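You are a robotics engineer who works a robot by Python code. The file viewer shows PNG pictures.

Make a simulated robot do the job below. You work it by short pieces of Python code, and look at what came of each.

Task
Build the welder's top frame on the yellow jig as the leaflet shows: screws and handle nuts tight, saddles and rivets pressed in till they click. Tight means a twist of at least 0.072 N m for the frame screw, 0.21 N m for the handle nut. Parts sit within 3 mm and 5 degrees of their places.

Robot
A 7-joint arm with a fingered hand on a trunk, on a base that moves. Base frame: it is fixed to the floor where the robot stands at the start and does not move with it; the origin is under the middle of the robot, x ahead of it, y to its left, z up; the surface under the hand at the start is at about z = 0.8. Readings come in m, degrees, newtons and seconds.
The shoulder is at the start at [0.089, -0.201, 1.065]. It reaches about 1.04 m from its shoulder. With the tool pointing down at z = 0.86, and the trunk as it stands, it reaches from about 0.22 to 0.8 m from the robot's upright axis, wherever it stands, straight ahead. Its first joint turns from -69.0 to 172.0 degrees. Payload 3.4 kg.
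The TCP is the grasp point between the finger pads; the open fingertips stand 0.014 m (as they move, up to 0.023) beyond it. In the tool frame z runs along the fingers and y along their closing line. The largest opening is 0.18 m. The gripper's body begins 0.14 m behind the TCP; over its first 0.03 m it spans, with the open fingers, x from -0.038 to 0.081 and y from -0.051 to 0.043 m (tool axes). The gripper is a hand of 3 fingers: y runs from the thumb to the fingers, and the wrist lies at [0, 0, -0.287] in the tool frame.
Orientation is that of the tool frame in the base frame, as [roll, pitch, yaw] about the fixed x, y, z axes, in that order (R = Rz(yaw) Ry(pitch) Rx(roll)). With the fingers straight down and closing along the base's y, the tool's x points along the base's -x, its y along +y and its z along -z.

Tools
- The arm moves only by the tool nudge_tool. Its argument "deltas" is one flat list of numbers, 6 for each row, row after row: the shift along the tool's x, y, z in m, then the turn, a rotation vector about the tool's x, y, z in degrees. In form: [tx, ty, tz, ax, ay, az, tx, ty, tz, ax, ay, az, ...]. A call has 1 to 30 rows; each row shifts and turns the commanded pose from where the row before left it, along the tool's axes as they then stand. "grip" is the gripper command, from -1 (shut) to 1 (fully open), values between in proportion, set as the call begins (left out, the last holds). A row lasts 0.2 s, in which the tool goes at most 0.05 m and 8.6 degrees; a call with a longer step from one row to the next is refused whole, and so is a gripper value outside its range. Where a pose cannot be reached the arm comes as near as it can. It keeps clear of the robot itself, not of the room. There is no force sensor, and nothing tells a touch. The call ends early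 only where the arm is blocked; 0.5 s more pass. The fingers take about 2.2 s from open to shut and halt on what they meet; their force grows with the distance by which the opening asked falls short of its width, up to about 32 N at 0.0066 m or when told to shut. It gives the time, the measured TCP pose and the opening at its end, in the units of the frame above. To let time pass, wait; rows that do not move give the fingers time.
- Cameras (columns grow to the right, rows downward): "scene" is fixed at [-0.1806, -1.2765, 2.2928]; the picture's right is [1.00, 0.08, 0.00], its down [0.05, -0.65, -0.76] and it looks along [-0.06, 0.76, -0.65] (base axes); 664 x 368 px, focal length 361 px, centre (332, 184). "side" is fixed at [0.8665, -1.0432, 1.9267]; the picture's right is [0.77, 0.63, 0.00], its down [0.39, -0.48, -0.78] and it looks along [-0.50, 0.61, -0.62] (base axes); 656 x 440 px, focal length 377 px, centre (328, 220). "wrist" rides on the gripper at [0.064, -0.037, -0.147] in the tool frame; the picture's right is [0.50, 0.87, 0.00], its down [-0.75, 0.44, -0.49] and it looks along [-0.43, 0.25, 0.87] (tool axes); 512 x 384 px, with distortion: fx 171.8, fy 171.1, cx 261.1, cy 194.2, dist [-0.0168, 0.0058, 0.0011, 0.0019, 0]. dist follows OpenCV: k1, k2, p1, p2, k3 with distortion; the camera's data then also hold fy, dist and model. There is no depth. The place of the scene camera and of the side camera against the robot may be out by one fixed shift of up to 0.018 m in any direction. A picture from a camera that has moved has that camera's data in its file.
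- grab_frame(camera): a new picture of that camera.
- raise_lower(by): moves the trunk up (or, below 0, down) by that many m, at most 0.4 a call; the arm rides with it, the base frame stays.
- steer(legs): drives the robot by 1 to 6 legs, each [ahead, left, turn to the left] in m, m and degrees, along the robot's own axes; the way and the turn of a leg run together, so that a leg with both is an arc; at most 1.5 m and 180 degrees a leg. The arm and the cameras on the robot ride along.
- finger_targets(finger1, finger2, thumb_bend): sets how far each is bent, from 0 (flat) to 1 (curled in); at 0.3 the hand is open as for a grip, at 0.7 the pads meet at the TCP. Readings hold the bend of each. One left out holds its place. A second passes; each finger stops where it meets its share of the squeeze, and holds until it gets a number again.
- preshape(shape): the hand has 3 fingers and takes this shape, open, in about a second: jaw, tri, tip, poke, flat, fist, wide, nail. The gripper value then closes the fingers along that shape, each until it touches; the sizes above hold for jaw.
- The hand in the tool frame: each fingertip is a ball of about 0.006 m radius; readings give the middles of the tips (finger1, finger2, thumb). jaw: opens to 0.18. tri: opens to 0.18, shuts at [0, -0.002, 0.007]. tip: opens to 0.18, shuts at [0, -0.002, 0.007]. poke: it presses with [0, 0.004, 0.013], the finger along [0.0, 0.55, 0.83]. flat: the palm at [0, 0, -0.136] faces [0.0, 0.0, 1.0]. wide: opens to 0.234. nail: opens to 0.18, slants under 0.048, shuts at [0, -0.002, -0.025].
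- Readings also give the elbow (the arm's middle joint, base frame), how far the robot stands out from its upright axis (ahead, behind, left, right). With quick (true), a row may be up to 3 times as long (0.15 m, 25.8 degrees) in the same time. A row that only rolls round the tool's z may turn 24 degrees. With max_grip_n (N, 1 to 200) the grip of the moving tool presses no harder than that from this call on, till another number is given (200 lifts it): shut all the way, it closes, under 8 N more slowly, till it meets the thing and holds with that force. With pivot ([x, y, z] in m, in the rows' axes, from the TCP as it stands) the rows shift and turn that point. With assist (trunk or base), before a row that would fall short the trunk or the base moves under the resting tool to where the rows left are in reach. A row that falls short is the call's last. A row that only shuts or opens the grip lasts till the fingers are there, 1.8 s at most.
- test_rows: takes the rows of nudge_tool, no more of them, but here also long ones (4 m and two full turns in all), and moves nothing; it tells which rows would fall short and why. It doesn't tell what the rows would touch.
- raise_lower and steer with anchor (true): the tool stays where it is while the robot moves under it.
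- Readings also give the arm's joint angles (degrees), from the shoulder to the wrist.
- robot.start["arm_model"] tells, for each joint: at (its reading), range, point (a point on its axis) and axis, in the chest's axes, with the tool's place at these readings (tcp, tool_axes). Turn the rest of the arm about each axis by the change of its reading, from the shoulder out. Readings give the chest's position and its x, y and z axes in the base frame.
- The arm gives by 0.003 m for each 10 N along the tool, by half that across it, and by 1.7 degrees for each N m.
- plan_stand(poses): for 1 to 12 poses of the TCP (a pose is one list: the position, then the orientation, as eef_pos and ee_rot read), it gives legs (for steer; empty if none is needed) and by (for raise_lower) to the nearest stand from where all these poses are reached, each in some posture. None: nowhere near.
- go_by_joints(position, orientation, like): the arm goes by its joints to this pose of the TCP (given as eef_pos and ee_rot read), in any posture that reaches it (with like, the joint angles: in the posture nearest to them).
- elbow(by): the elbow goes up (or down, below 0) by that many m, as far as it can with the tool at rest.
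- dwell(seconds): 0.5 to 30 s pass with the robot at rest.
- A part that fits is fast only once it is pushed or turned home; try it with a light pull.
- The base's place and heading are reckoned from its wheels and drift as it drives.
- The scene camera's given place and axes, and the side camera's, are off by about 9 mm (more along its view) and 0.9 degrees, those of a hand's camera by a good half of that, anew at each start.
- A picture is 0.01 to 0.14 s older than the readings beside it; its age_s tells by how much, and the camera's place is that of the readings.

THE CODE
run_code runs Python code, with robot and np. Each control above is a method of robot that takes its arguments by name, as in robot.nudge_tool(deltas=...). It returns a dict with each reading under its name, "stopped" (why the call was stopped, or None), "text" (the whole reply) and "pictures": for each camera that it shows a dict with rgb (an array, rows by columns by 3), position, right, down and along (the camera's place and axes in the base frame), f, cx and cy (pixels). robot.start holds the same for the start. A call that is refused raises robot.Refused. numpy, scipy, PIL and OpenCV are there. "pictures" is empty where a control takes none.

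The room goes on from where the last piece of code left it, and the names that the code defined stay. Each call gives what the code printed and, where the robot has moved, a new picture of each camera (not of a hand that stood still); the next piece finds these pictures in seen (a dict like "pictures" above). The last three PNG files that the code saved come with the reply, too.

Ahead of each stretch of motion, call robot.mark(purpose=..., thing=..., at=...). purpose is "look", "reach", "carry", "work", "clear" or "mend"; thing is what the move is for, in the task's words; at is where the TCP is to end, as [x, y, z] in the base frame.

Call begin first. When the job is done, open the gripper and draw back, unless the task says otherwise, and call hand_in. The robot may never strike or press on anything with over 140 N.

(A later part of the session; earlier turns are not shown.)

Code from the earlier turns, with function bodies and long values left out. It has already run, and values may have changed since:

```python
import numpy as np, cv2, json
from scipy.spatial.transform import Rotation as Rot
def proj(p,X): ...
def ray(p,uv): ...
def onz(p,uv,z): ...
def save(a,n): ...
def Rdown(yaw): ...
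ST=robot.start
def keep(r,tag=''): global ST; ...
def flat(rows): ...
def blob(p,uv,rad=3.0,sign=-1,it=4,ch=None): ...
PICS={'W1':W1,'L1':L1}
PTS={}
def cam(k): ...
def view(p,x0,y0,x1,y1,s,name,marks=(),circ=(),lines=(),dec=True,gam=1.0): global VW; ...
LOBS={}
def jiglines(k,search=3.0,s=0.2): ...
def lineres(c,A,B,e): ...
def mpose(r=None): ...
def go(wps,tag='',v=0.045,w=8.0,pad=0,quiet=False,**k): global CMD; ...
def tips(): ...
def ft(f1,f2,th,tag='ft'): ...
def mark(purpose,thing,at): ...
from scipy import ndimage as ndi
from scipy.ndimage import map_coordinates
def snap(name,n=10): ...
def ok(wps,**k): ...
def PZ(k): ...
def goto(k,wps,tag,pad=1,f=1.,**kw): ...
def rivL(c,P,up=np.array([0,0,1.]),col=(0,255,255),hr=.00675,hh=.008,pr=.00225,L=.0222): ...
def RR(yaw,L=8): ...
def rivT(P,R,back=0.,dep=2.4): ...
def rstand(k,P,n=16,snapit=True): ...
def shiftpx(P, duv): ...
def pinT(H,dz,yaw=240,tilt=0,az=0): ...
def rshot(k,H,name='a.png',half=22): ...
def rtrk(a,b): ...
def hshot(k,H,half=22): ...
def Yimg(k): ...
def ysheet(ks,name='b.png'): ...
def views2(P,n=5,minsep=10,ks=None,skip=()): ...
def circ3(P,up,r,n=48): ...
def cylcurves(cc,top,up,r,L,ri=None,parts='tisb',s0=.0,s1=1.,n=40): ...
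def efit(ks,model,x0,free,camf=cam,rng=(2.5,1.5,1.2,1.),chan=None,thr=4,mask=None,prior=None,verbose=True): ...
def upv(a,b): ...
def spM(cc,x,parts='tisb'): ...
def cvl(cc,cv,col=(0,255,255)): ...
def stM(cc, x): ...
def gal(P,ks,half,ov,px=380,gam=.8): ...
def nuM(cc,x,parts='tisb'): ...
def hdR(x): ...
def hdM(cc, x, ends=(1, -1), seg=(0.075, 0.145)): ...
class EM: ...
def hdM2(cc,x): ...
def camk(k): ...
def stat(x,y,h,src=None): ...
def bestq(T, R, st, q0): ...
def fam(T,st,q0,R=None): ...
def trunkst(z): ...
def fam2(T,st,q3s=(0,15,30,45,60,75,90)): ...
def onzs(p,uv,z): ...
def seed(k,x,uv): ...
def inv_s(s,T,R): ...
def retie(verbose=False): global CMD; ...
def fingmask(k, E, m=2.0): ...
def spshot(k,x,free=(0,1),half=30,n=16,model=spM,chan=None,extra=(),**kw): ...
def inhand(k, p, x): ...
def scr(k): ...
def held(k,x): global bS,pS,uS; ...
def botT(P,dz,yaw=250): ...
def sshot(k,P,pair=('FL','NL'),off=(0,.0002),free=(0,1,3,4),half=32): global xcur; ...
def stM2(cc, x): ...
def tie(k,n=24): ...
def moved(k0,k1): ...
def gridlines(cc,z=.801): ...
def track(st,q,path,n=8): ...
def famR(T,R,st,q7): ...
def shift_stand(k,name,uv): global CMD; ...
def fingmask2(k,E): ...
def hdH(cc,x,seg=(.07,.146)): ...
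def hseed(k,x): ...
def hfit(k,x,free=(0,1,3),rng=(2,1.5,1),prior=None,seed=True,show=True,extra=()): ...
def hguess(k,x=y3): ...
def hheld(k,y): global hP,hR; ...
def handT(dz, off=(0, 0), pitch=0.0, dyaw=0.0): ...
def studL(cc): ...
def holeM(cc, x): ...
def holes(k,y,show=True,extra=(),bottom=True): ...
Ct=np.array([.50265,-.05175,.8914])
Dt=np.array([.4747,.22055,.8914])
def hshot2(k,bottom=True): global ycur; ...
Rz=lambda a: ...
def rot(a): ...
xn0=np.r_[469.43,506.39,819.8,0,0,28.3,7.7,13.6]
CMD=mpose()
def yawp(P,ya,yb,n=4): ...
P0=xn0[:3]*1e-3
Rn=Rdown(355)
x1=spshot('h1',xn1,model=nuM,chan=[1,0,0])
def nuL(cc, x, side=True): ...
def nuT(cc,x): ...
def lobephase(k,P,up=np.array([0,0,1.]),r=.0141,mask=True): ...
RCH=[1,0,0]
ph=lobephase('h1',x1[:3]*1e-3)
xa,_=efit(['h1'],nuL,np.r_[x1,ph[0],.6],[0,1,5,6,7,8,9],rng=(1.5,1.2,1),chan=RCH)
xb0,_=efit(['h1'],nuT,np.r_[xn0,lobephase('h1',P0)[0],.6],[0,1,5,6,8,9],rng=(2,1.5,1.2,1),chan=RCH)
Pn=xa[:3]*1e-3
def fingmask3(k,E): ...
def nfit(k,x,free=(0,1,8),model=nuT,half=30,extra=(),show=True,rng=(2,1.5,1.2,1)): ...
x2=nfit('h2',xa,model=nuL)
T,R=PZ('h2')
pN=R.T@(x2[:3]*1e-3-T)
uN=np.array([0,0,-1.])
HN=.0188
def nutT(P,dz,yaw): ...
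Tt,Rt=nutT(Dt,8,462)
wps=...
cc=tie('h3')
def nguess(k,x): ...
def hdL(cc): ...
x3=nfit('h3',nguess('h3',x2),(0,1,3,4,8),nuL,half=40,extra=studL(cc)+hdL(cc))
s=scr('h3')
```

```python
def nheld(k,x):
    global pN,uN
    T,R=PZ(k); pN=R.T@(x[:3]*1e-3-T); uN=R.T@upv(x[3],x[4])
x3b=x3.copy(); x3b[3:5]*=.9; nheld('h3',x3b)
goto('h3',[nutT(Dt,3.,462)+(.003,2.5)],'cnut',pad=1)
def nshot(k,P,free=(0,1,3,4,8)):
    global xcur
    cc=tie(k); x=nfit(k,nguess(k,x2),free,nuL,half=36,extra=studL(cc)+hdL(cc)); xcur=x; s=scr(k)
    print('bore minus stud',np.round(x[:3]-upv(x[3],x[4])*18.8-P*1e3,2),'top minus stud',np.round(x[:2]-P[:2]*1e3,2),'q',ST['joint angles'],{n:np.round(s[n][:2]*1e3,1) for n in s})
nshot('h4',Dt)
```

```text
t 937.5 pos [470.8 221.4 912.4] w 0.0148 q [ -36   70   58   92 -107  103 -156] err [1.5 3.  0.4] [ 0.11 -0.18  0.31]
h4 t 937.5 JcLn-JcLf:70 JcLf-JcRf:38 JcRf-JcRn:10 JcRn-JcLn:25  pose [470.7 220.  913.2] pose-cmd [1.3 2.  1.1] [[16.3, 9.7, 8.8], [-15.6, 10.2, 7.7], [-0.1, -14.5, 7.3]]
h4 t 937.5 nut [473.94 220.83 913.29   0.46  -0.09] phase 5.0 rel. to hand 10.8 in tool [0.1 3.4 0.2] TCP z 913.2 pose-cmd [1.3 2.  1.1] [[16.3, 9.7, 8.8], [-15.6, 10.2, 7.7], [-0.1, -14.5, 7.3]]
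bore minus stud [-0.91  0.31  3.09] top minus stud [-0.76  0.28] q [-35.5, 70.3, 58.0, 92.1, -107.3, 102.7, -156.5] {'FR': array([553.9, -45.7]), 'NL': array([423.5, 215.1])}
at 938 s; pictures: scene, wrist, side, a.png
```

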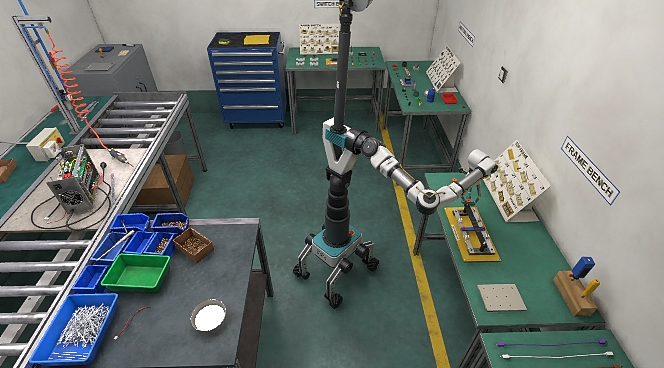

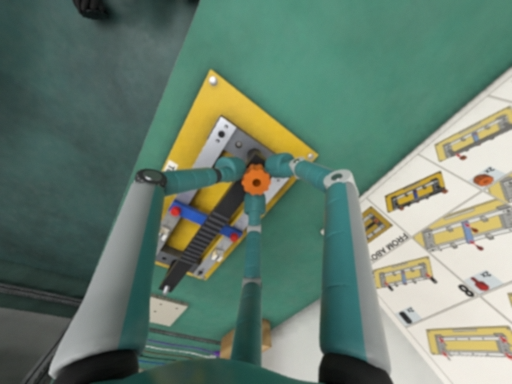

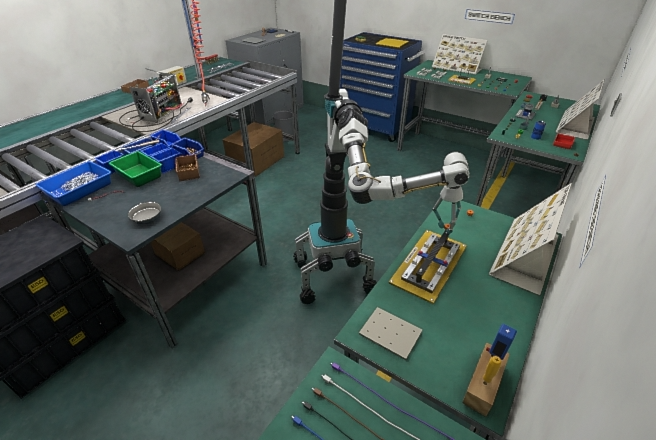

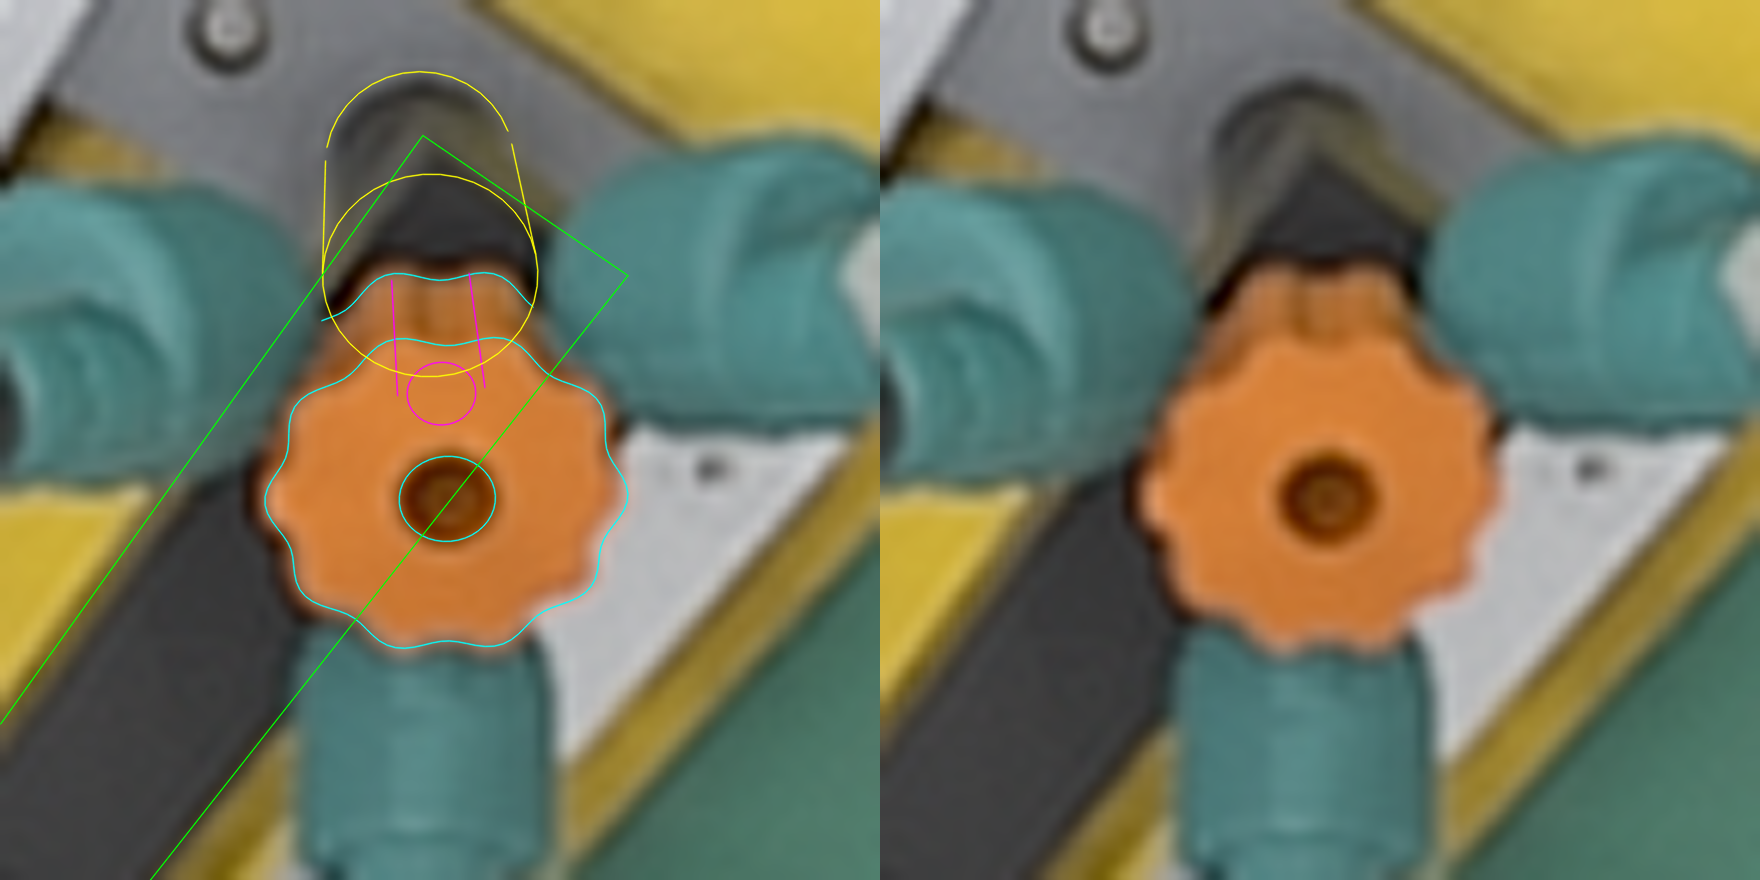

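```python
nheld('h4',xcur); z0=CMD[0].copy()
go([(z0+[.0012,-.0005,-.001],CMD[1],.002),(z0+[.0012,-.0005,-.0055],CMD[1],.0015)],'inut',pad=1)
nshot('h5',Dt)
```

```text
t 938.7 pos [471.4 219.4 908. ] w 0.0148 q [ -36   70   58   92 -107  102 -157] err [0.9 1.8 1.4] [ 0.11 -0.18  0.31]
h5 t 938.7 JcLn-JcLf:70 JcLf-JcRf:40 JcRn-JcLn:25  pose [471.6 219.4 908.7] pose-cmd [1.  1.8 2.1] [[16.3, 9.7, 8.8], [-15.6, 10.2, 7.7], [-0.1, -14.5, 7.3]]
h5 t 938.7 nut [474.89 220.2  908.79   0.41  -0.04] phase 4.8 rel. to hand 10.6 in tool [0.1 3.4 0.2] TCP z 908.7 pose-cmd [1.  1.8 2.1] [[16.3, 9.7, 8.8], [-15.6, 10.2, 7.7], [-0.1, -14.5, 7.3]]
bore minus stud [ 0.06 -0.34 -1.41] top minus stud [ 0.19 -0.35] q [-35.5, 70.2, 57.5, 91.8, -107.4, 102.1, -156.7] {'FR': array([554.3, -46.7]), 'NL': array([423.5, 215.1])}
at 939 s; pictures: scene, wrist, side, a.png
```

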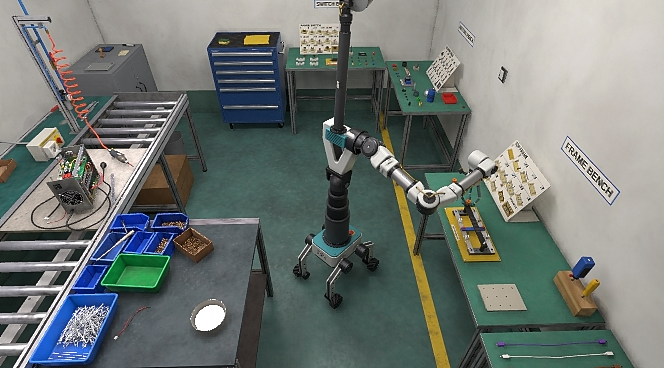

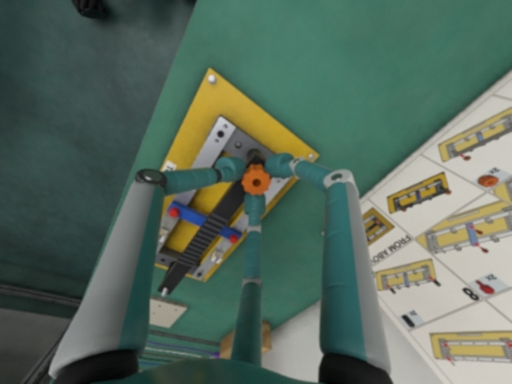

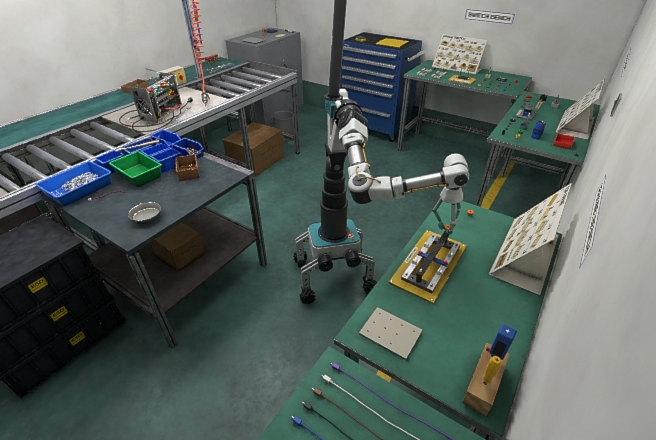

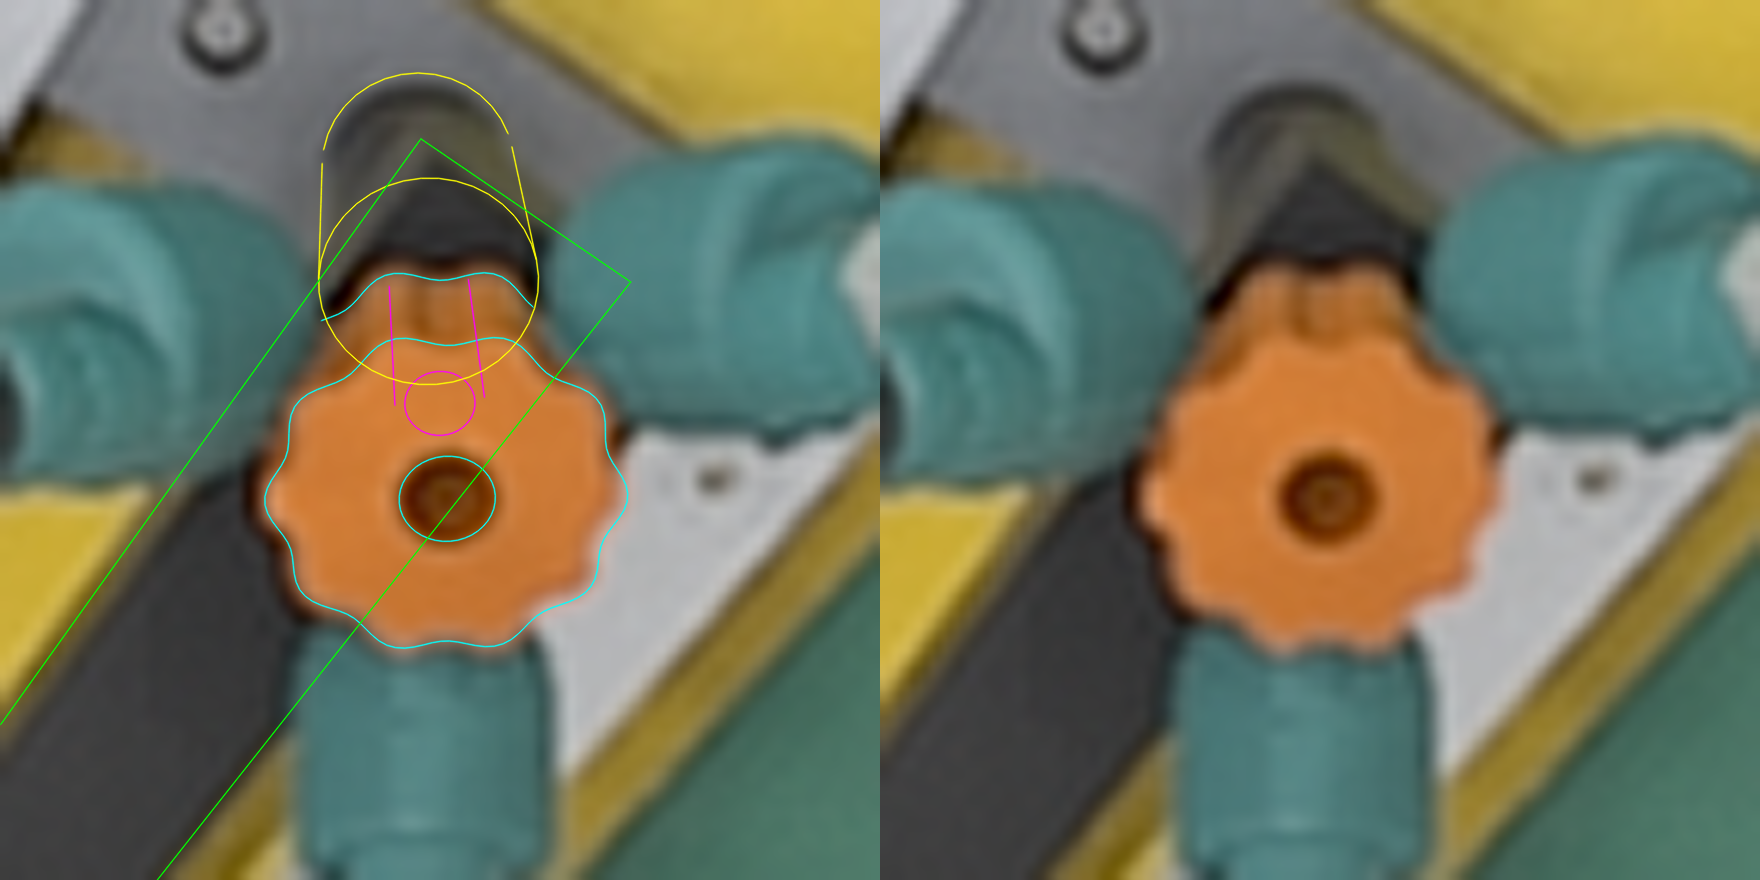

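```python
z0=CMD[0].copy()
go([(z0+[0,.0001,-.0035],CMD[1],.0012)],'inut',pad=1)
nshot('h6',Dt)
```

```text
t 939.6 pos [472.3 219.1 903. ] w 0.0148 q [ -36   70   57   92 -108  102 -157] err [ 1.7  1.5 -0.1] [ 0.11 -0.18  0.31]
h6 t 939.6 JcLn-JcLf:70 JcLf-JcRf:39 JcRn-JcLn:25  pose [471.9 219.3 904.2] pose-cmd [1.4 1.6 0.9] [[16.3, 9.7, 8.8], [-15.6, 10.2, 7.7], [-0.1, -14.5, 7.3]]
h6 t 939.6 nut [475.2  220.12 904.24   0.2   -0.13] phase 4.7 rel. to hand 10.4 in tool [0.1 3.4 0.2] TCP z 904.2 pose-cmd [1.4 1.6 0.9] [[16.3, 9.7, 8.8], [-15.6, 10.2, 7.7], [-0.1, -14.5, 7.3]]
bore minus stud [ 0.43 -0.39 -5.96] top minus stud [ 0.5  -0.43] q [-35.6, 70.0, 57.0, 91.8, -107.5, 101.6, -156.7] {'FR': array([554.4, -46.2]), 'NL': array([423.5, 215. ])}
at 940 s; pictures: scene, wrist, side, a.png
```

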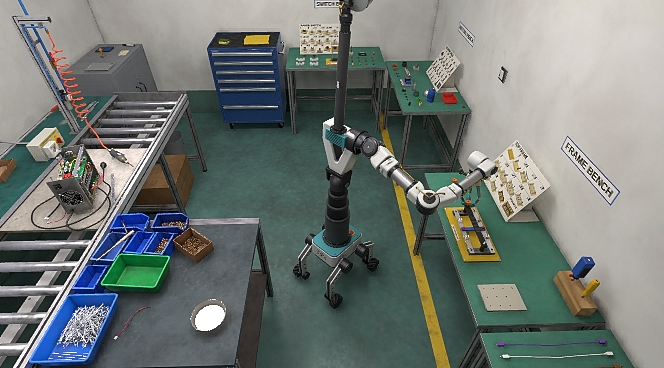

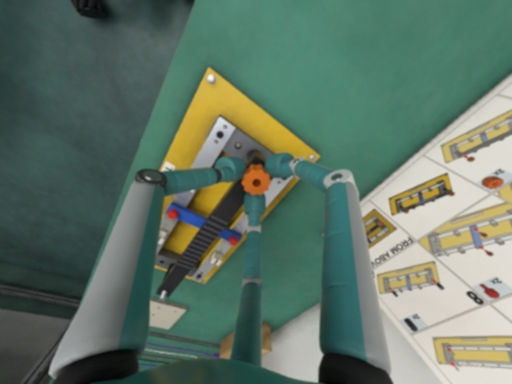

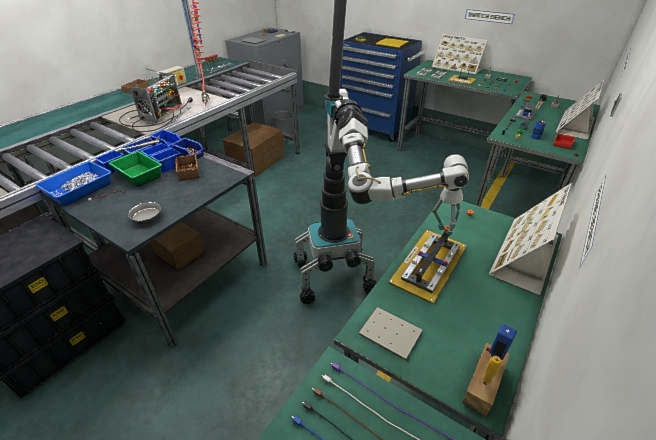

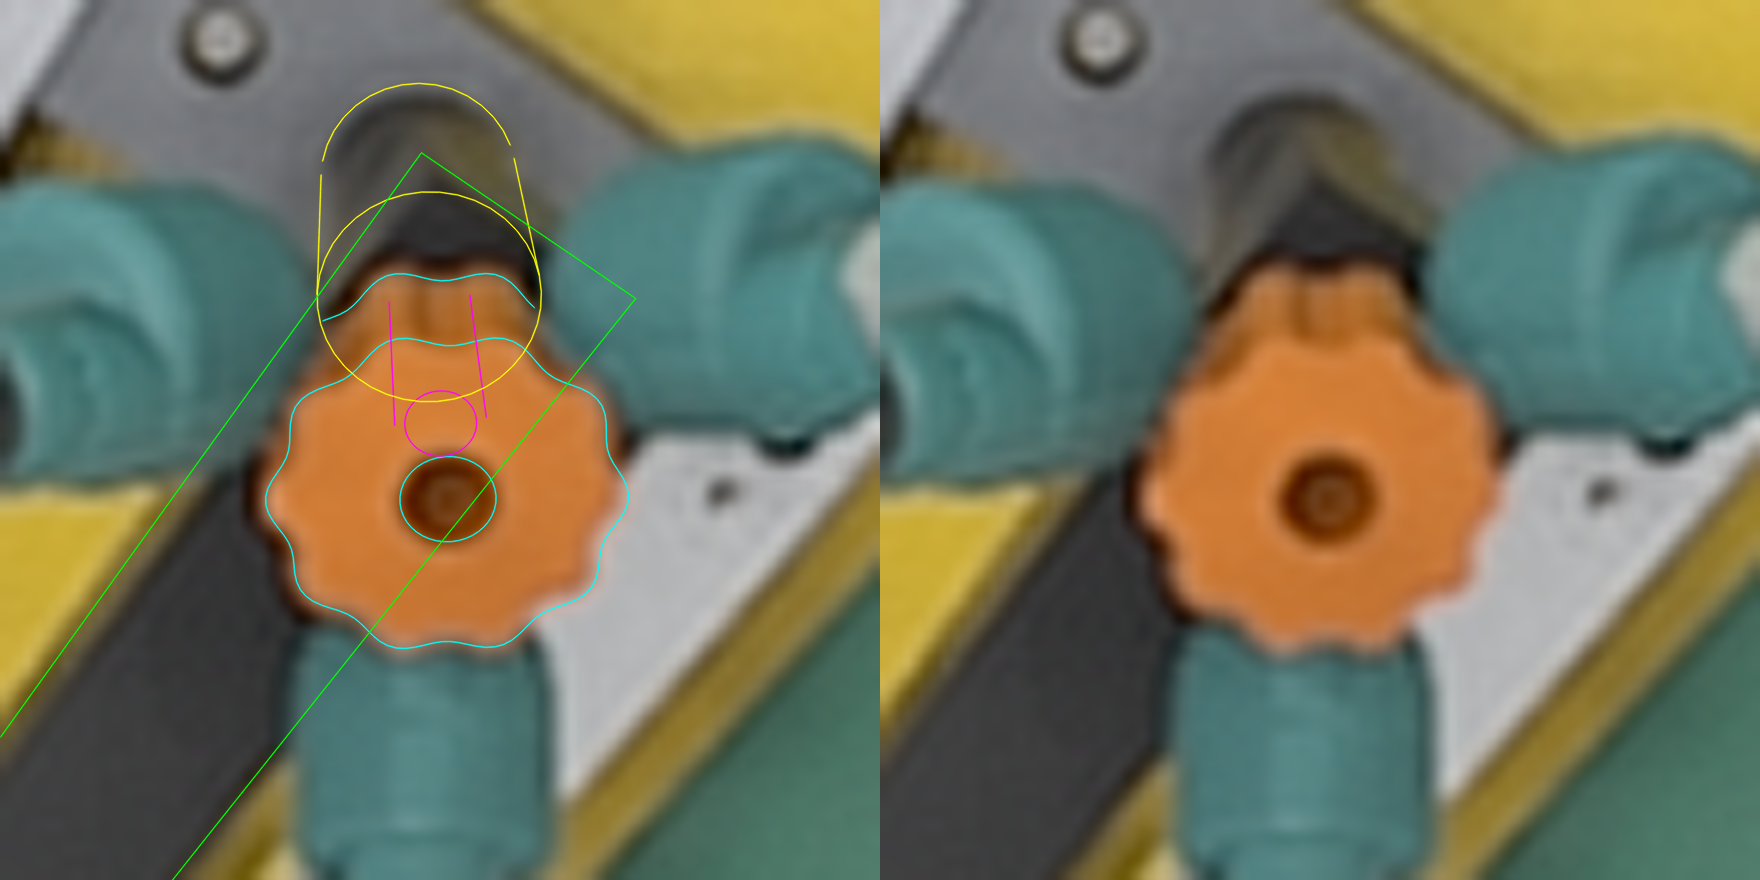

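```python
z0=CMD[0].copy()
go([(z0+[-.0003,.0002,-.0045],CMD[1],.0015)],'inut',pad=1)
nshot('h7',Dt)
```

```text
t 940.7 pos [471.7 219.9 902.4] w 0.0144 q [ -36   70   57   92 -108  101 -157] err [1.5 2.1 3.7] [ 0.13 -0.27  0.31]
h7 t 940.7 JcLn-JcLf:70 JcLf-JcRf:38 JcRn-JcLn:25  pose [471.6 219.8 901.8] pose-cmd [1.4 1.9 3. ] [[16.3, 9.7, 8.8], [-15.6, 10.2, 7.7], [-0.1, -14.5, 7.3]]
h7 t 940.7 nut [475.63 220.13 901.88   0.49   0.22] phase 4.8 rel. to hand 10.5 in tool [-0.5  4.   0.2] TCP z 901.8 pose-cmd [1.4 1.9 3. ] [[16.3, 9.7, 8.8], [-15.6, 10.2, 7.7], [-0.1, -14.5, 7.3]]
bore minus stud [ 0.77 -0.49 -8.32] top minus stud [ 0.93 -0.42] q [-35.6, 69.9, 56.7, 91.8, -107.6, 101.1, -156.7] {'FR': array([554.4, -46. ]), 'NL': array([423.5, 215. ]), 'FL': array([526.4, 226.5])}
at 941 s; pictures: scene, wrist, side, a.png
```

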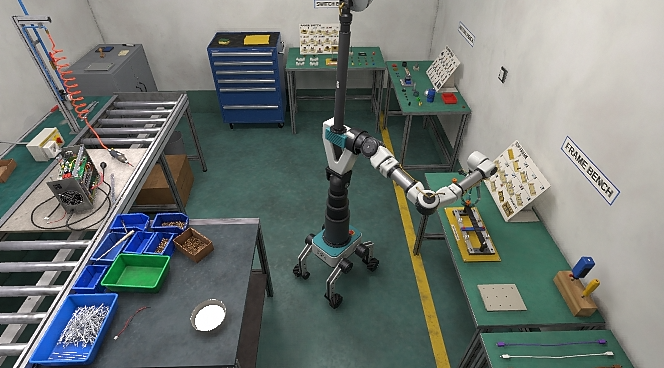

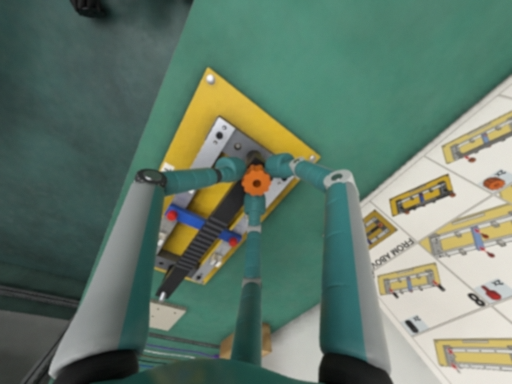

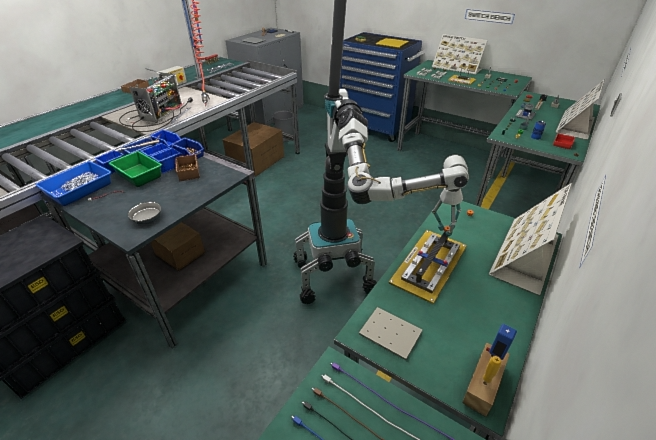

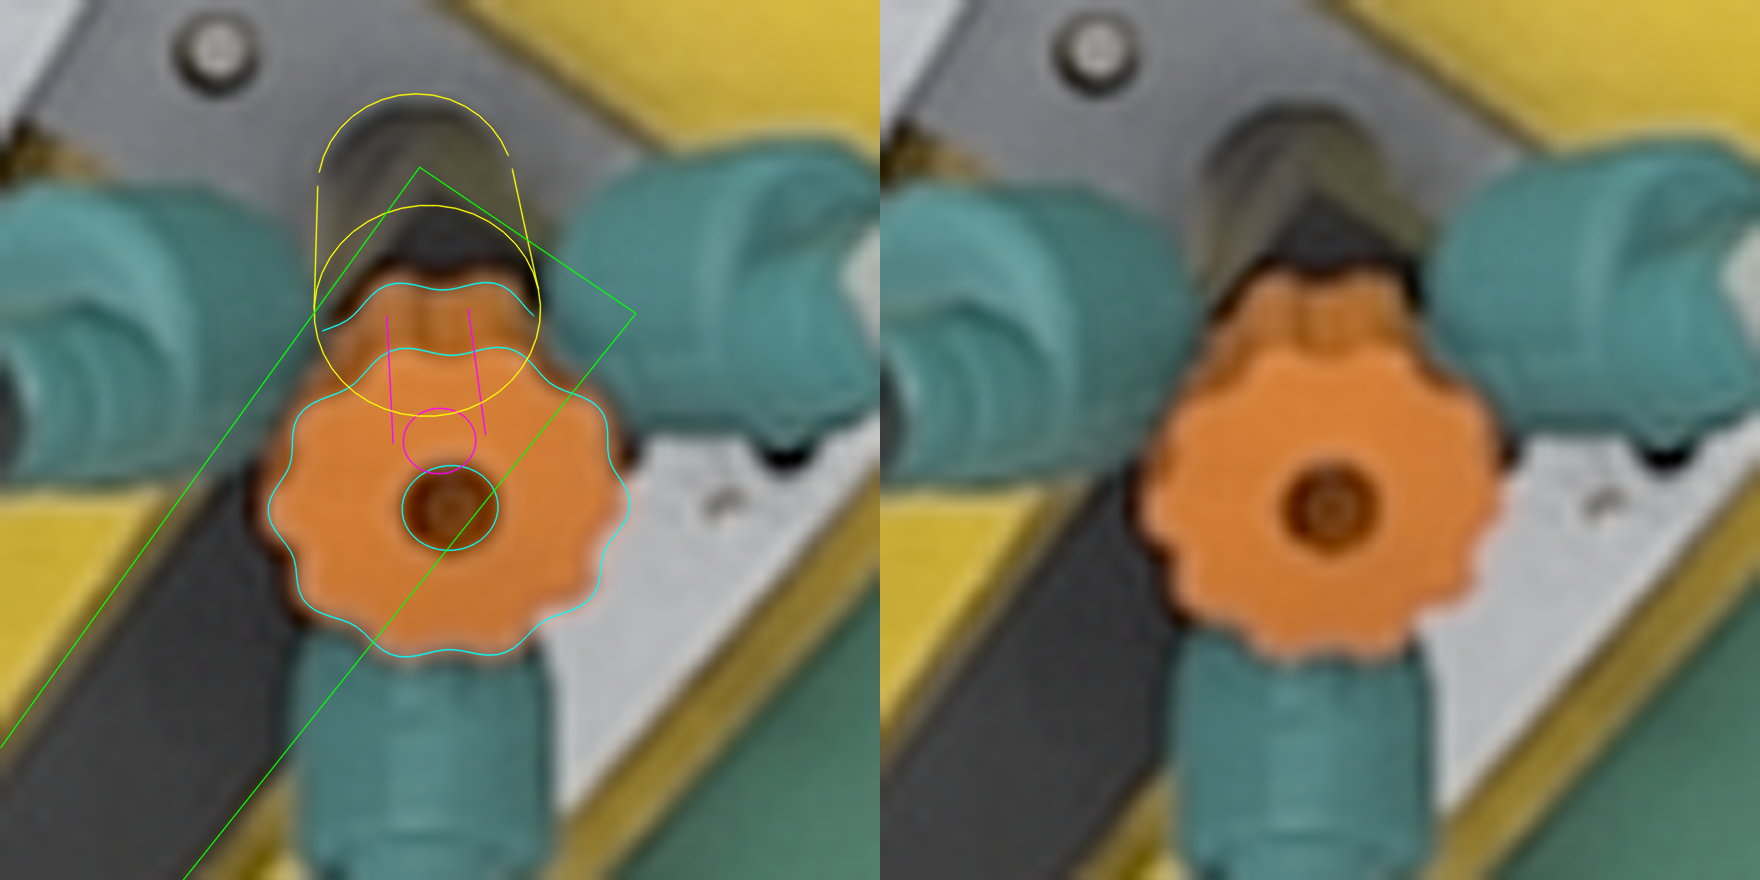

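```python
mark('work','handle nut',[Dt[0],Dt[1],.902])
go([(CMD[0]+[0,0,.0018],CMD[1],.002)],'n',quiet=True,max_grip_n=200)
ft(.625,.625,.625)
snap('h8',16); jiglines('h8'); retie()
def nutz(k,P,z0,show=True):
    # nut on the stud's axis: fit height and phase; then, as a check, a free sideways place
    cc=cam(k); x=np.r_[P[:2]*1e3,z0,0,0,27.75,7.6,13.4,0,.62]; ub=blob(PICS[k],proj(cc,x[:3]*1e-3),6,-1,ch=[0,1,0])
    zs=np.linspace(z0-8,z0+8,161); x[2]=zs[np.argmin([np.linalg.norm(proj(cc,np.r_[P[:2],z*1e-3])-ub) for z in zs])]
    x[:2]=onz(cc,ub,x[2]*1e-3)[:2]*1e3; x[8]=lobephase(k,x[:3]*1e-3)[0]
    y,_=efit([k],nuT,x,[0,1,8],rng=(1.5,1.2,1),chan=RCH,verbose=False)
    d=ray(cc,proj(cc,y[:3]*1e-3)); O=cc['position']; t=((P-O)[:2]@d[:2])/(d[:2]@d[:2]); Q=O+d*t; y[:3]=Q*1e3
    w,_=efit([k],nuT,y,[0,1,5,8],rng=(1.2,1),chan=RCH,verbose=False); zsz=(O[2]*1e3-(O[2]*1e3-y[2])*27.75/w[5])
    T,R=PZ(k); yaw=np.degrees(np.arctan2(R[1,0],R[0,0]))
    print(k,'t',ST['time'],'top z %.1f (by size %.1f)'%(y[2],zsz),'off axis',np.round(y[:2]-P[:2]*1e3,1),'phase %.1f rel %.1f yaw %.1f'%(y[8]%36,(y[8]-yaw)%36,yaw%360),'TCP-axis',np.round(T*1e3-np.r_[P[:2]*1e3,0],1),'pose-cmd',np.round((T-CMD[0])*1e3,1),'q7',ST['joint angles'][6],tips(),ST['bend'])
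    if show:
        u=proj(cc,y[:3]*1e-3); half=36; box=(int(u[0])-half,int(u[1])-half-4,int(u[0])+half,int(u[1])+half-4)
        save(np.hstack([view(PICS[k],*box,440/half,None,gam=.8,lines=cvl(cc,nuL(cc,y))+hdL(cc)),view(PICS[k],*box,440/half,None,gam=.8)]),'a.png')
    return y
Dt=np.array([.4749,.2204,.8914]); y=nutz('h8',Dt,903)
```

```text
t 942.6 None w 0.0274 bend [0.62, 0.62, 0.62] tips [[20.6, 12.2, 8.4], [-22.1, 11.4, 7.1], [-0.2, -25.1, 8.3]] err [2.3 2.1 0.9]
h8 t 942.6 top z 902.9 (by size 904.0) off axis [-0.1 -0.1] phase 4.9 rel 10.7 yaw 102.2 TCP-axis [ -3.2  -0.4 901.5] pose-cmd [1.5 2.1 0.8] q7 -156.6 [[20.6, 12.2, 8.4], [-22.1, 11.4, 7.1], [-0.2, -25.1, 8.3]] [0.62, 0.62, 0.62]
at 943 s; pictures: scene, wrist, side, a.png
```

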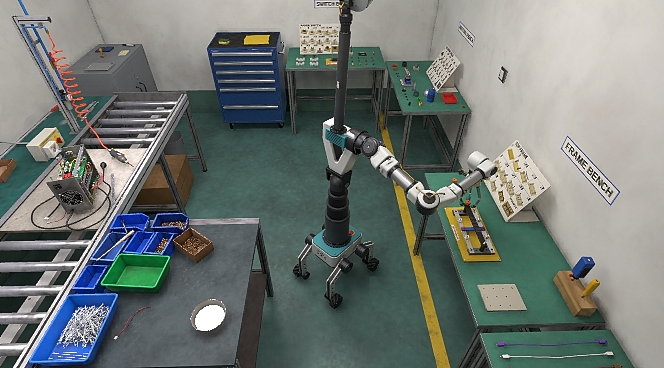

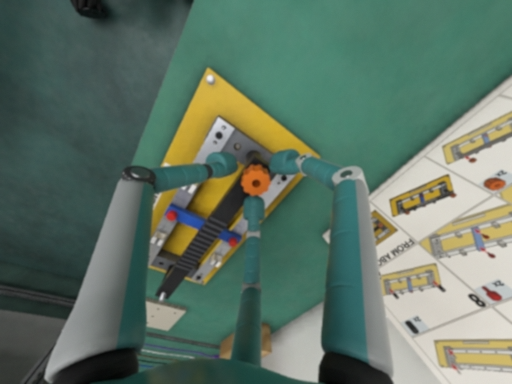

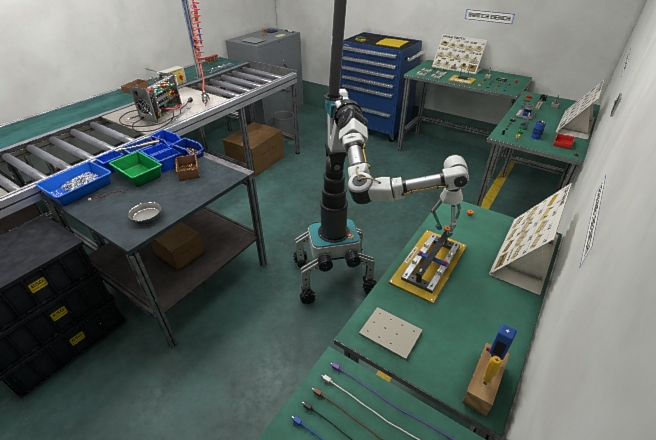

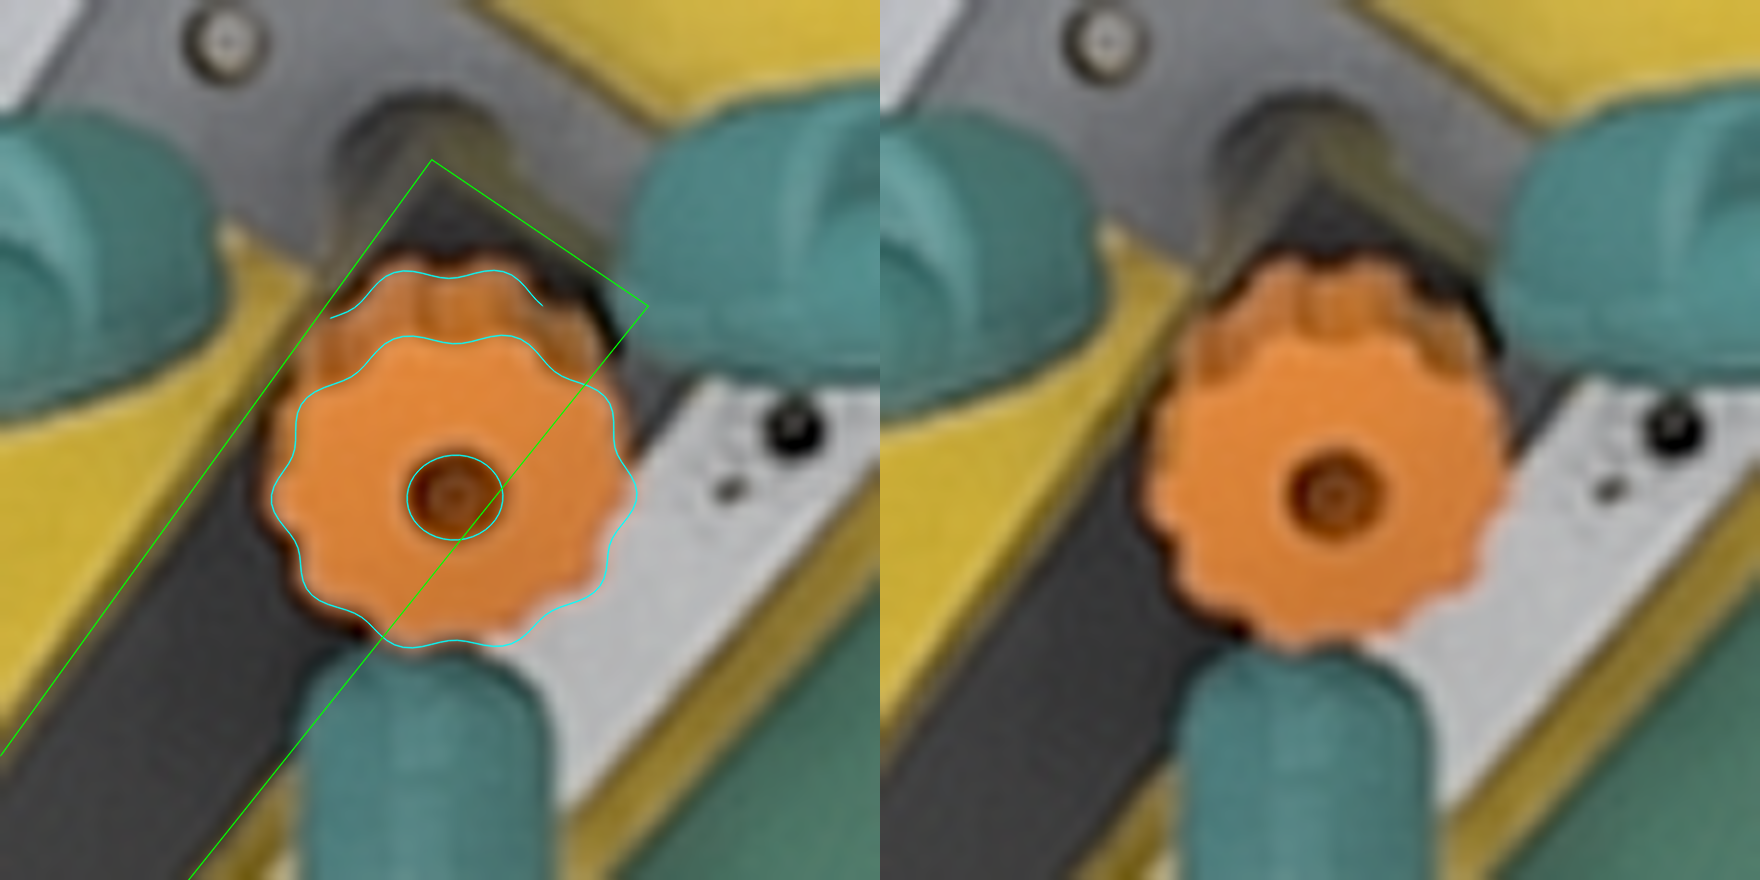

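```python
T,R=PZ('h8'); off=T-CMD[0]
go([(Dt*[1,1,0]+[0,0,.9035]-np.array([.0016,.0014,.0008]),Rdown(470),.002,4)],'n',pad=1)
snap('h9',16); jiglines('h9'); retie(); y=nutz('h9',Dt,903)
```

```text
t 944.0 pos [474.9 221.4 902.4] w 0.0273 q [ -36   74   54   86 -104  102 -166] err [ 1.6  2.4 -0.3] [ 0.18 -0.16  0.29]
h9 t 944.0 top z 902.5 (by size 903.1) off axis [-0. -0.] phase 4.6 rel 2.4 yaw 110.2 TCP-axis [  0.2   0.1 903.6] pose-cmd [1.8 1.6 0.8] q7 -165.6 [[20.6, 12.2, 8.4], [-22.1, 11.4, 7.1], [-0.2, -25.1, 8.3]] [0.62, 0.62, 0.62]
at 944 s; pictures: scene, wrist, side, a.png
```

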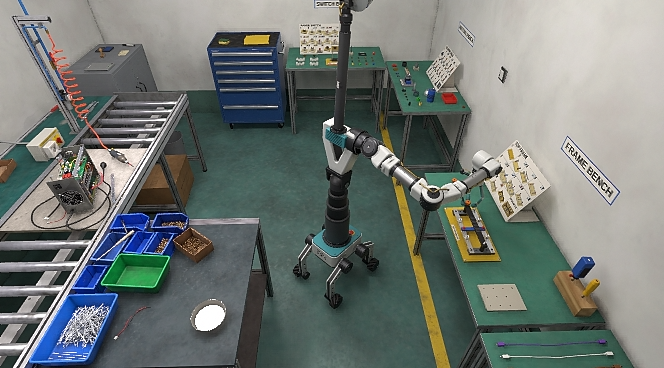

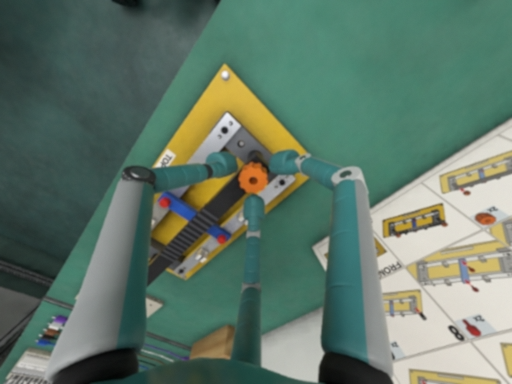

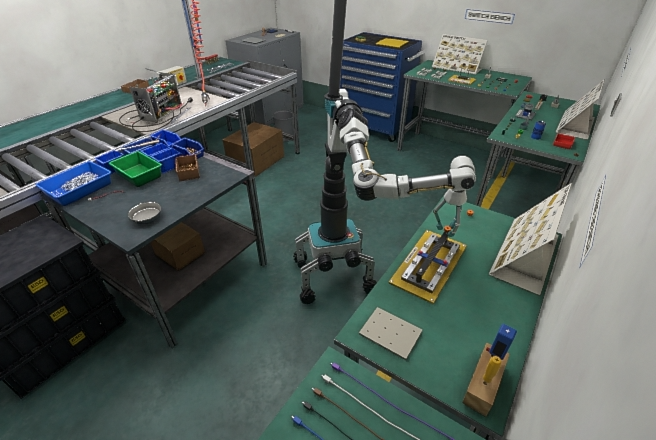

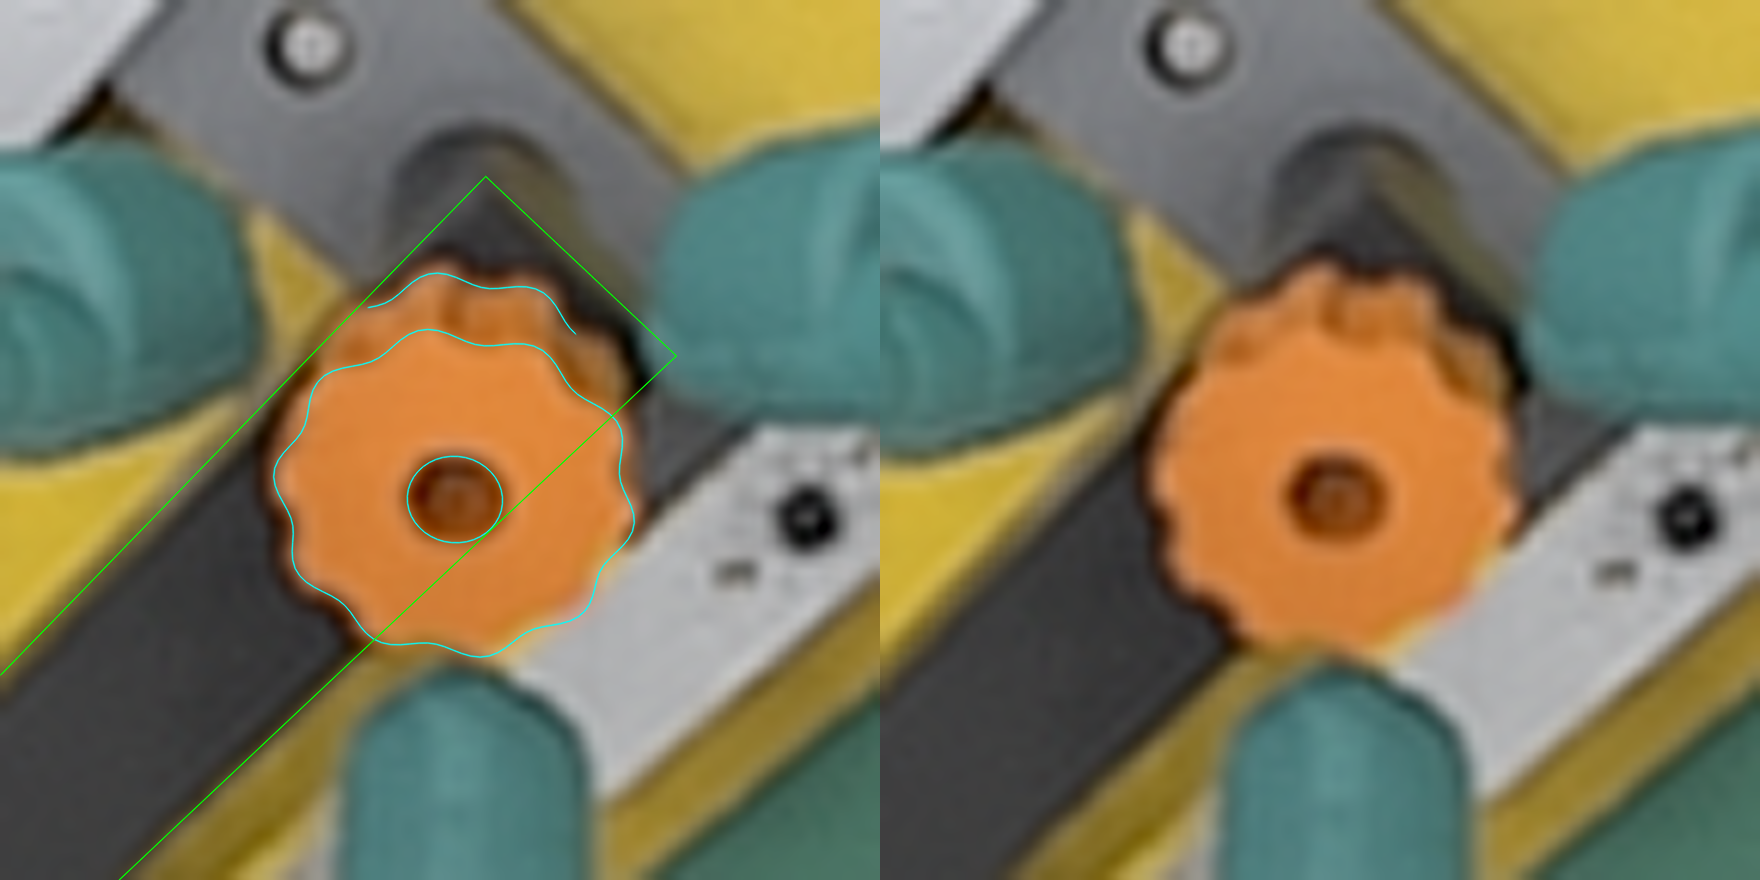

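```python
def roll(deg,dz=0.,step=23.,pad=0,tag='roll',**k):
    global CMD
    n=int(np.ceil(abs(deg)/step-1e-9)); rows=([np.array([0,0,dz*1e-3,0,0,0])] if dz else [])+[np.array([0,0,0,0,0,deg/n])]*n+[np.zeros(6)]*pad
    r=keep(robot.nudge_tool(deltas=flat(rows),**k),tag)
    if r['stopped']: print('STOPPED',r['stopped']); CMD=mpose(); return r
    CMD=(CMD[0]+CMD[1][:,2]*dz*1e-3,CMD[1]@Rot.from_euler('z',deg,degrees=True).as_matrix()); T,R=mpose()
    print('t',r['time'],'pos',np.round(T*1e3,1),'q',np.round(r['joint angles'],1),'err',np.round((T-CMD[0])*1e3,1),np.round(np.degrees(Rot.from_matrix(R@CMD[1].T).as_rotvec()),2)); return r
NK=[10]
def nlook(P,z,show=True):
    k='h%d'%NK[0]; NK[0]+=1; snap(k,16); jiglines(k)
    for l in [l for l in LOBS if l[0]==k]:
        if np.abs(lineres(cam(k),PTS[l[1]],PTS[l[2]],LOBS[l][0])).max()>2.5: del LOBS[l]
    retie(); return nutz(k,P,z,show)
ft(.657,.657,.657)
y=nlook(Dt,903,False)
roll(80,dz=1.8,step=20)
y=nlook(Dt,903)
```

```text
t 945.1 None w 0.0165 bend [0.65, 0.65, 0.65] tips [[16.1, 9.3, 8.0], [-14.9, 9.1, 7.8], [-0.1, -17.6, 7.3]] err [ 1.1  2.2 -0.2]
h10 t 945.1 top z 902.6 (by size 902.5) off axis [0. 0.] phase 5.4 rel 3.1 yaw 110.3 TCP-axis [ -0.3  -0.1 903.7] pose-cmd [1.2 1.4 0.8] q7 -165.6 [[16.1, 9.3, 8.0], [-14.9, 9.1, 7.8], [-0.1, -17.6, 7.3]] [0.65, 0.65, 0.65]
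t 946.7 pos [475.  219.4 902.2] q [ -32.    73.4   51.6   86.4 -105.3  103.2  -85.9] err [1.6 0.5 1.1] [-0.1  -0.19  0.29]
h11 t 946.7 top z 903.1 (by size 901.5) off axis [-0.2  0.2] phase 0.5 rel 6.2 yaw 30.3 TCP-axis [  0.    0.2 902.1] pose-cmd [1.5 1.6 1. ] q7 -85.9 [[16.1, 9.2, 6.9], [-16.3, 8.8, 7.1], [0.4, -19.6, 8.8]] [0.65, 0.64, 0.65]
at 947 s; pictures: scene, wrist, side, a.png
```

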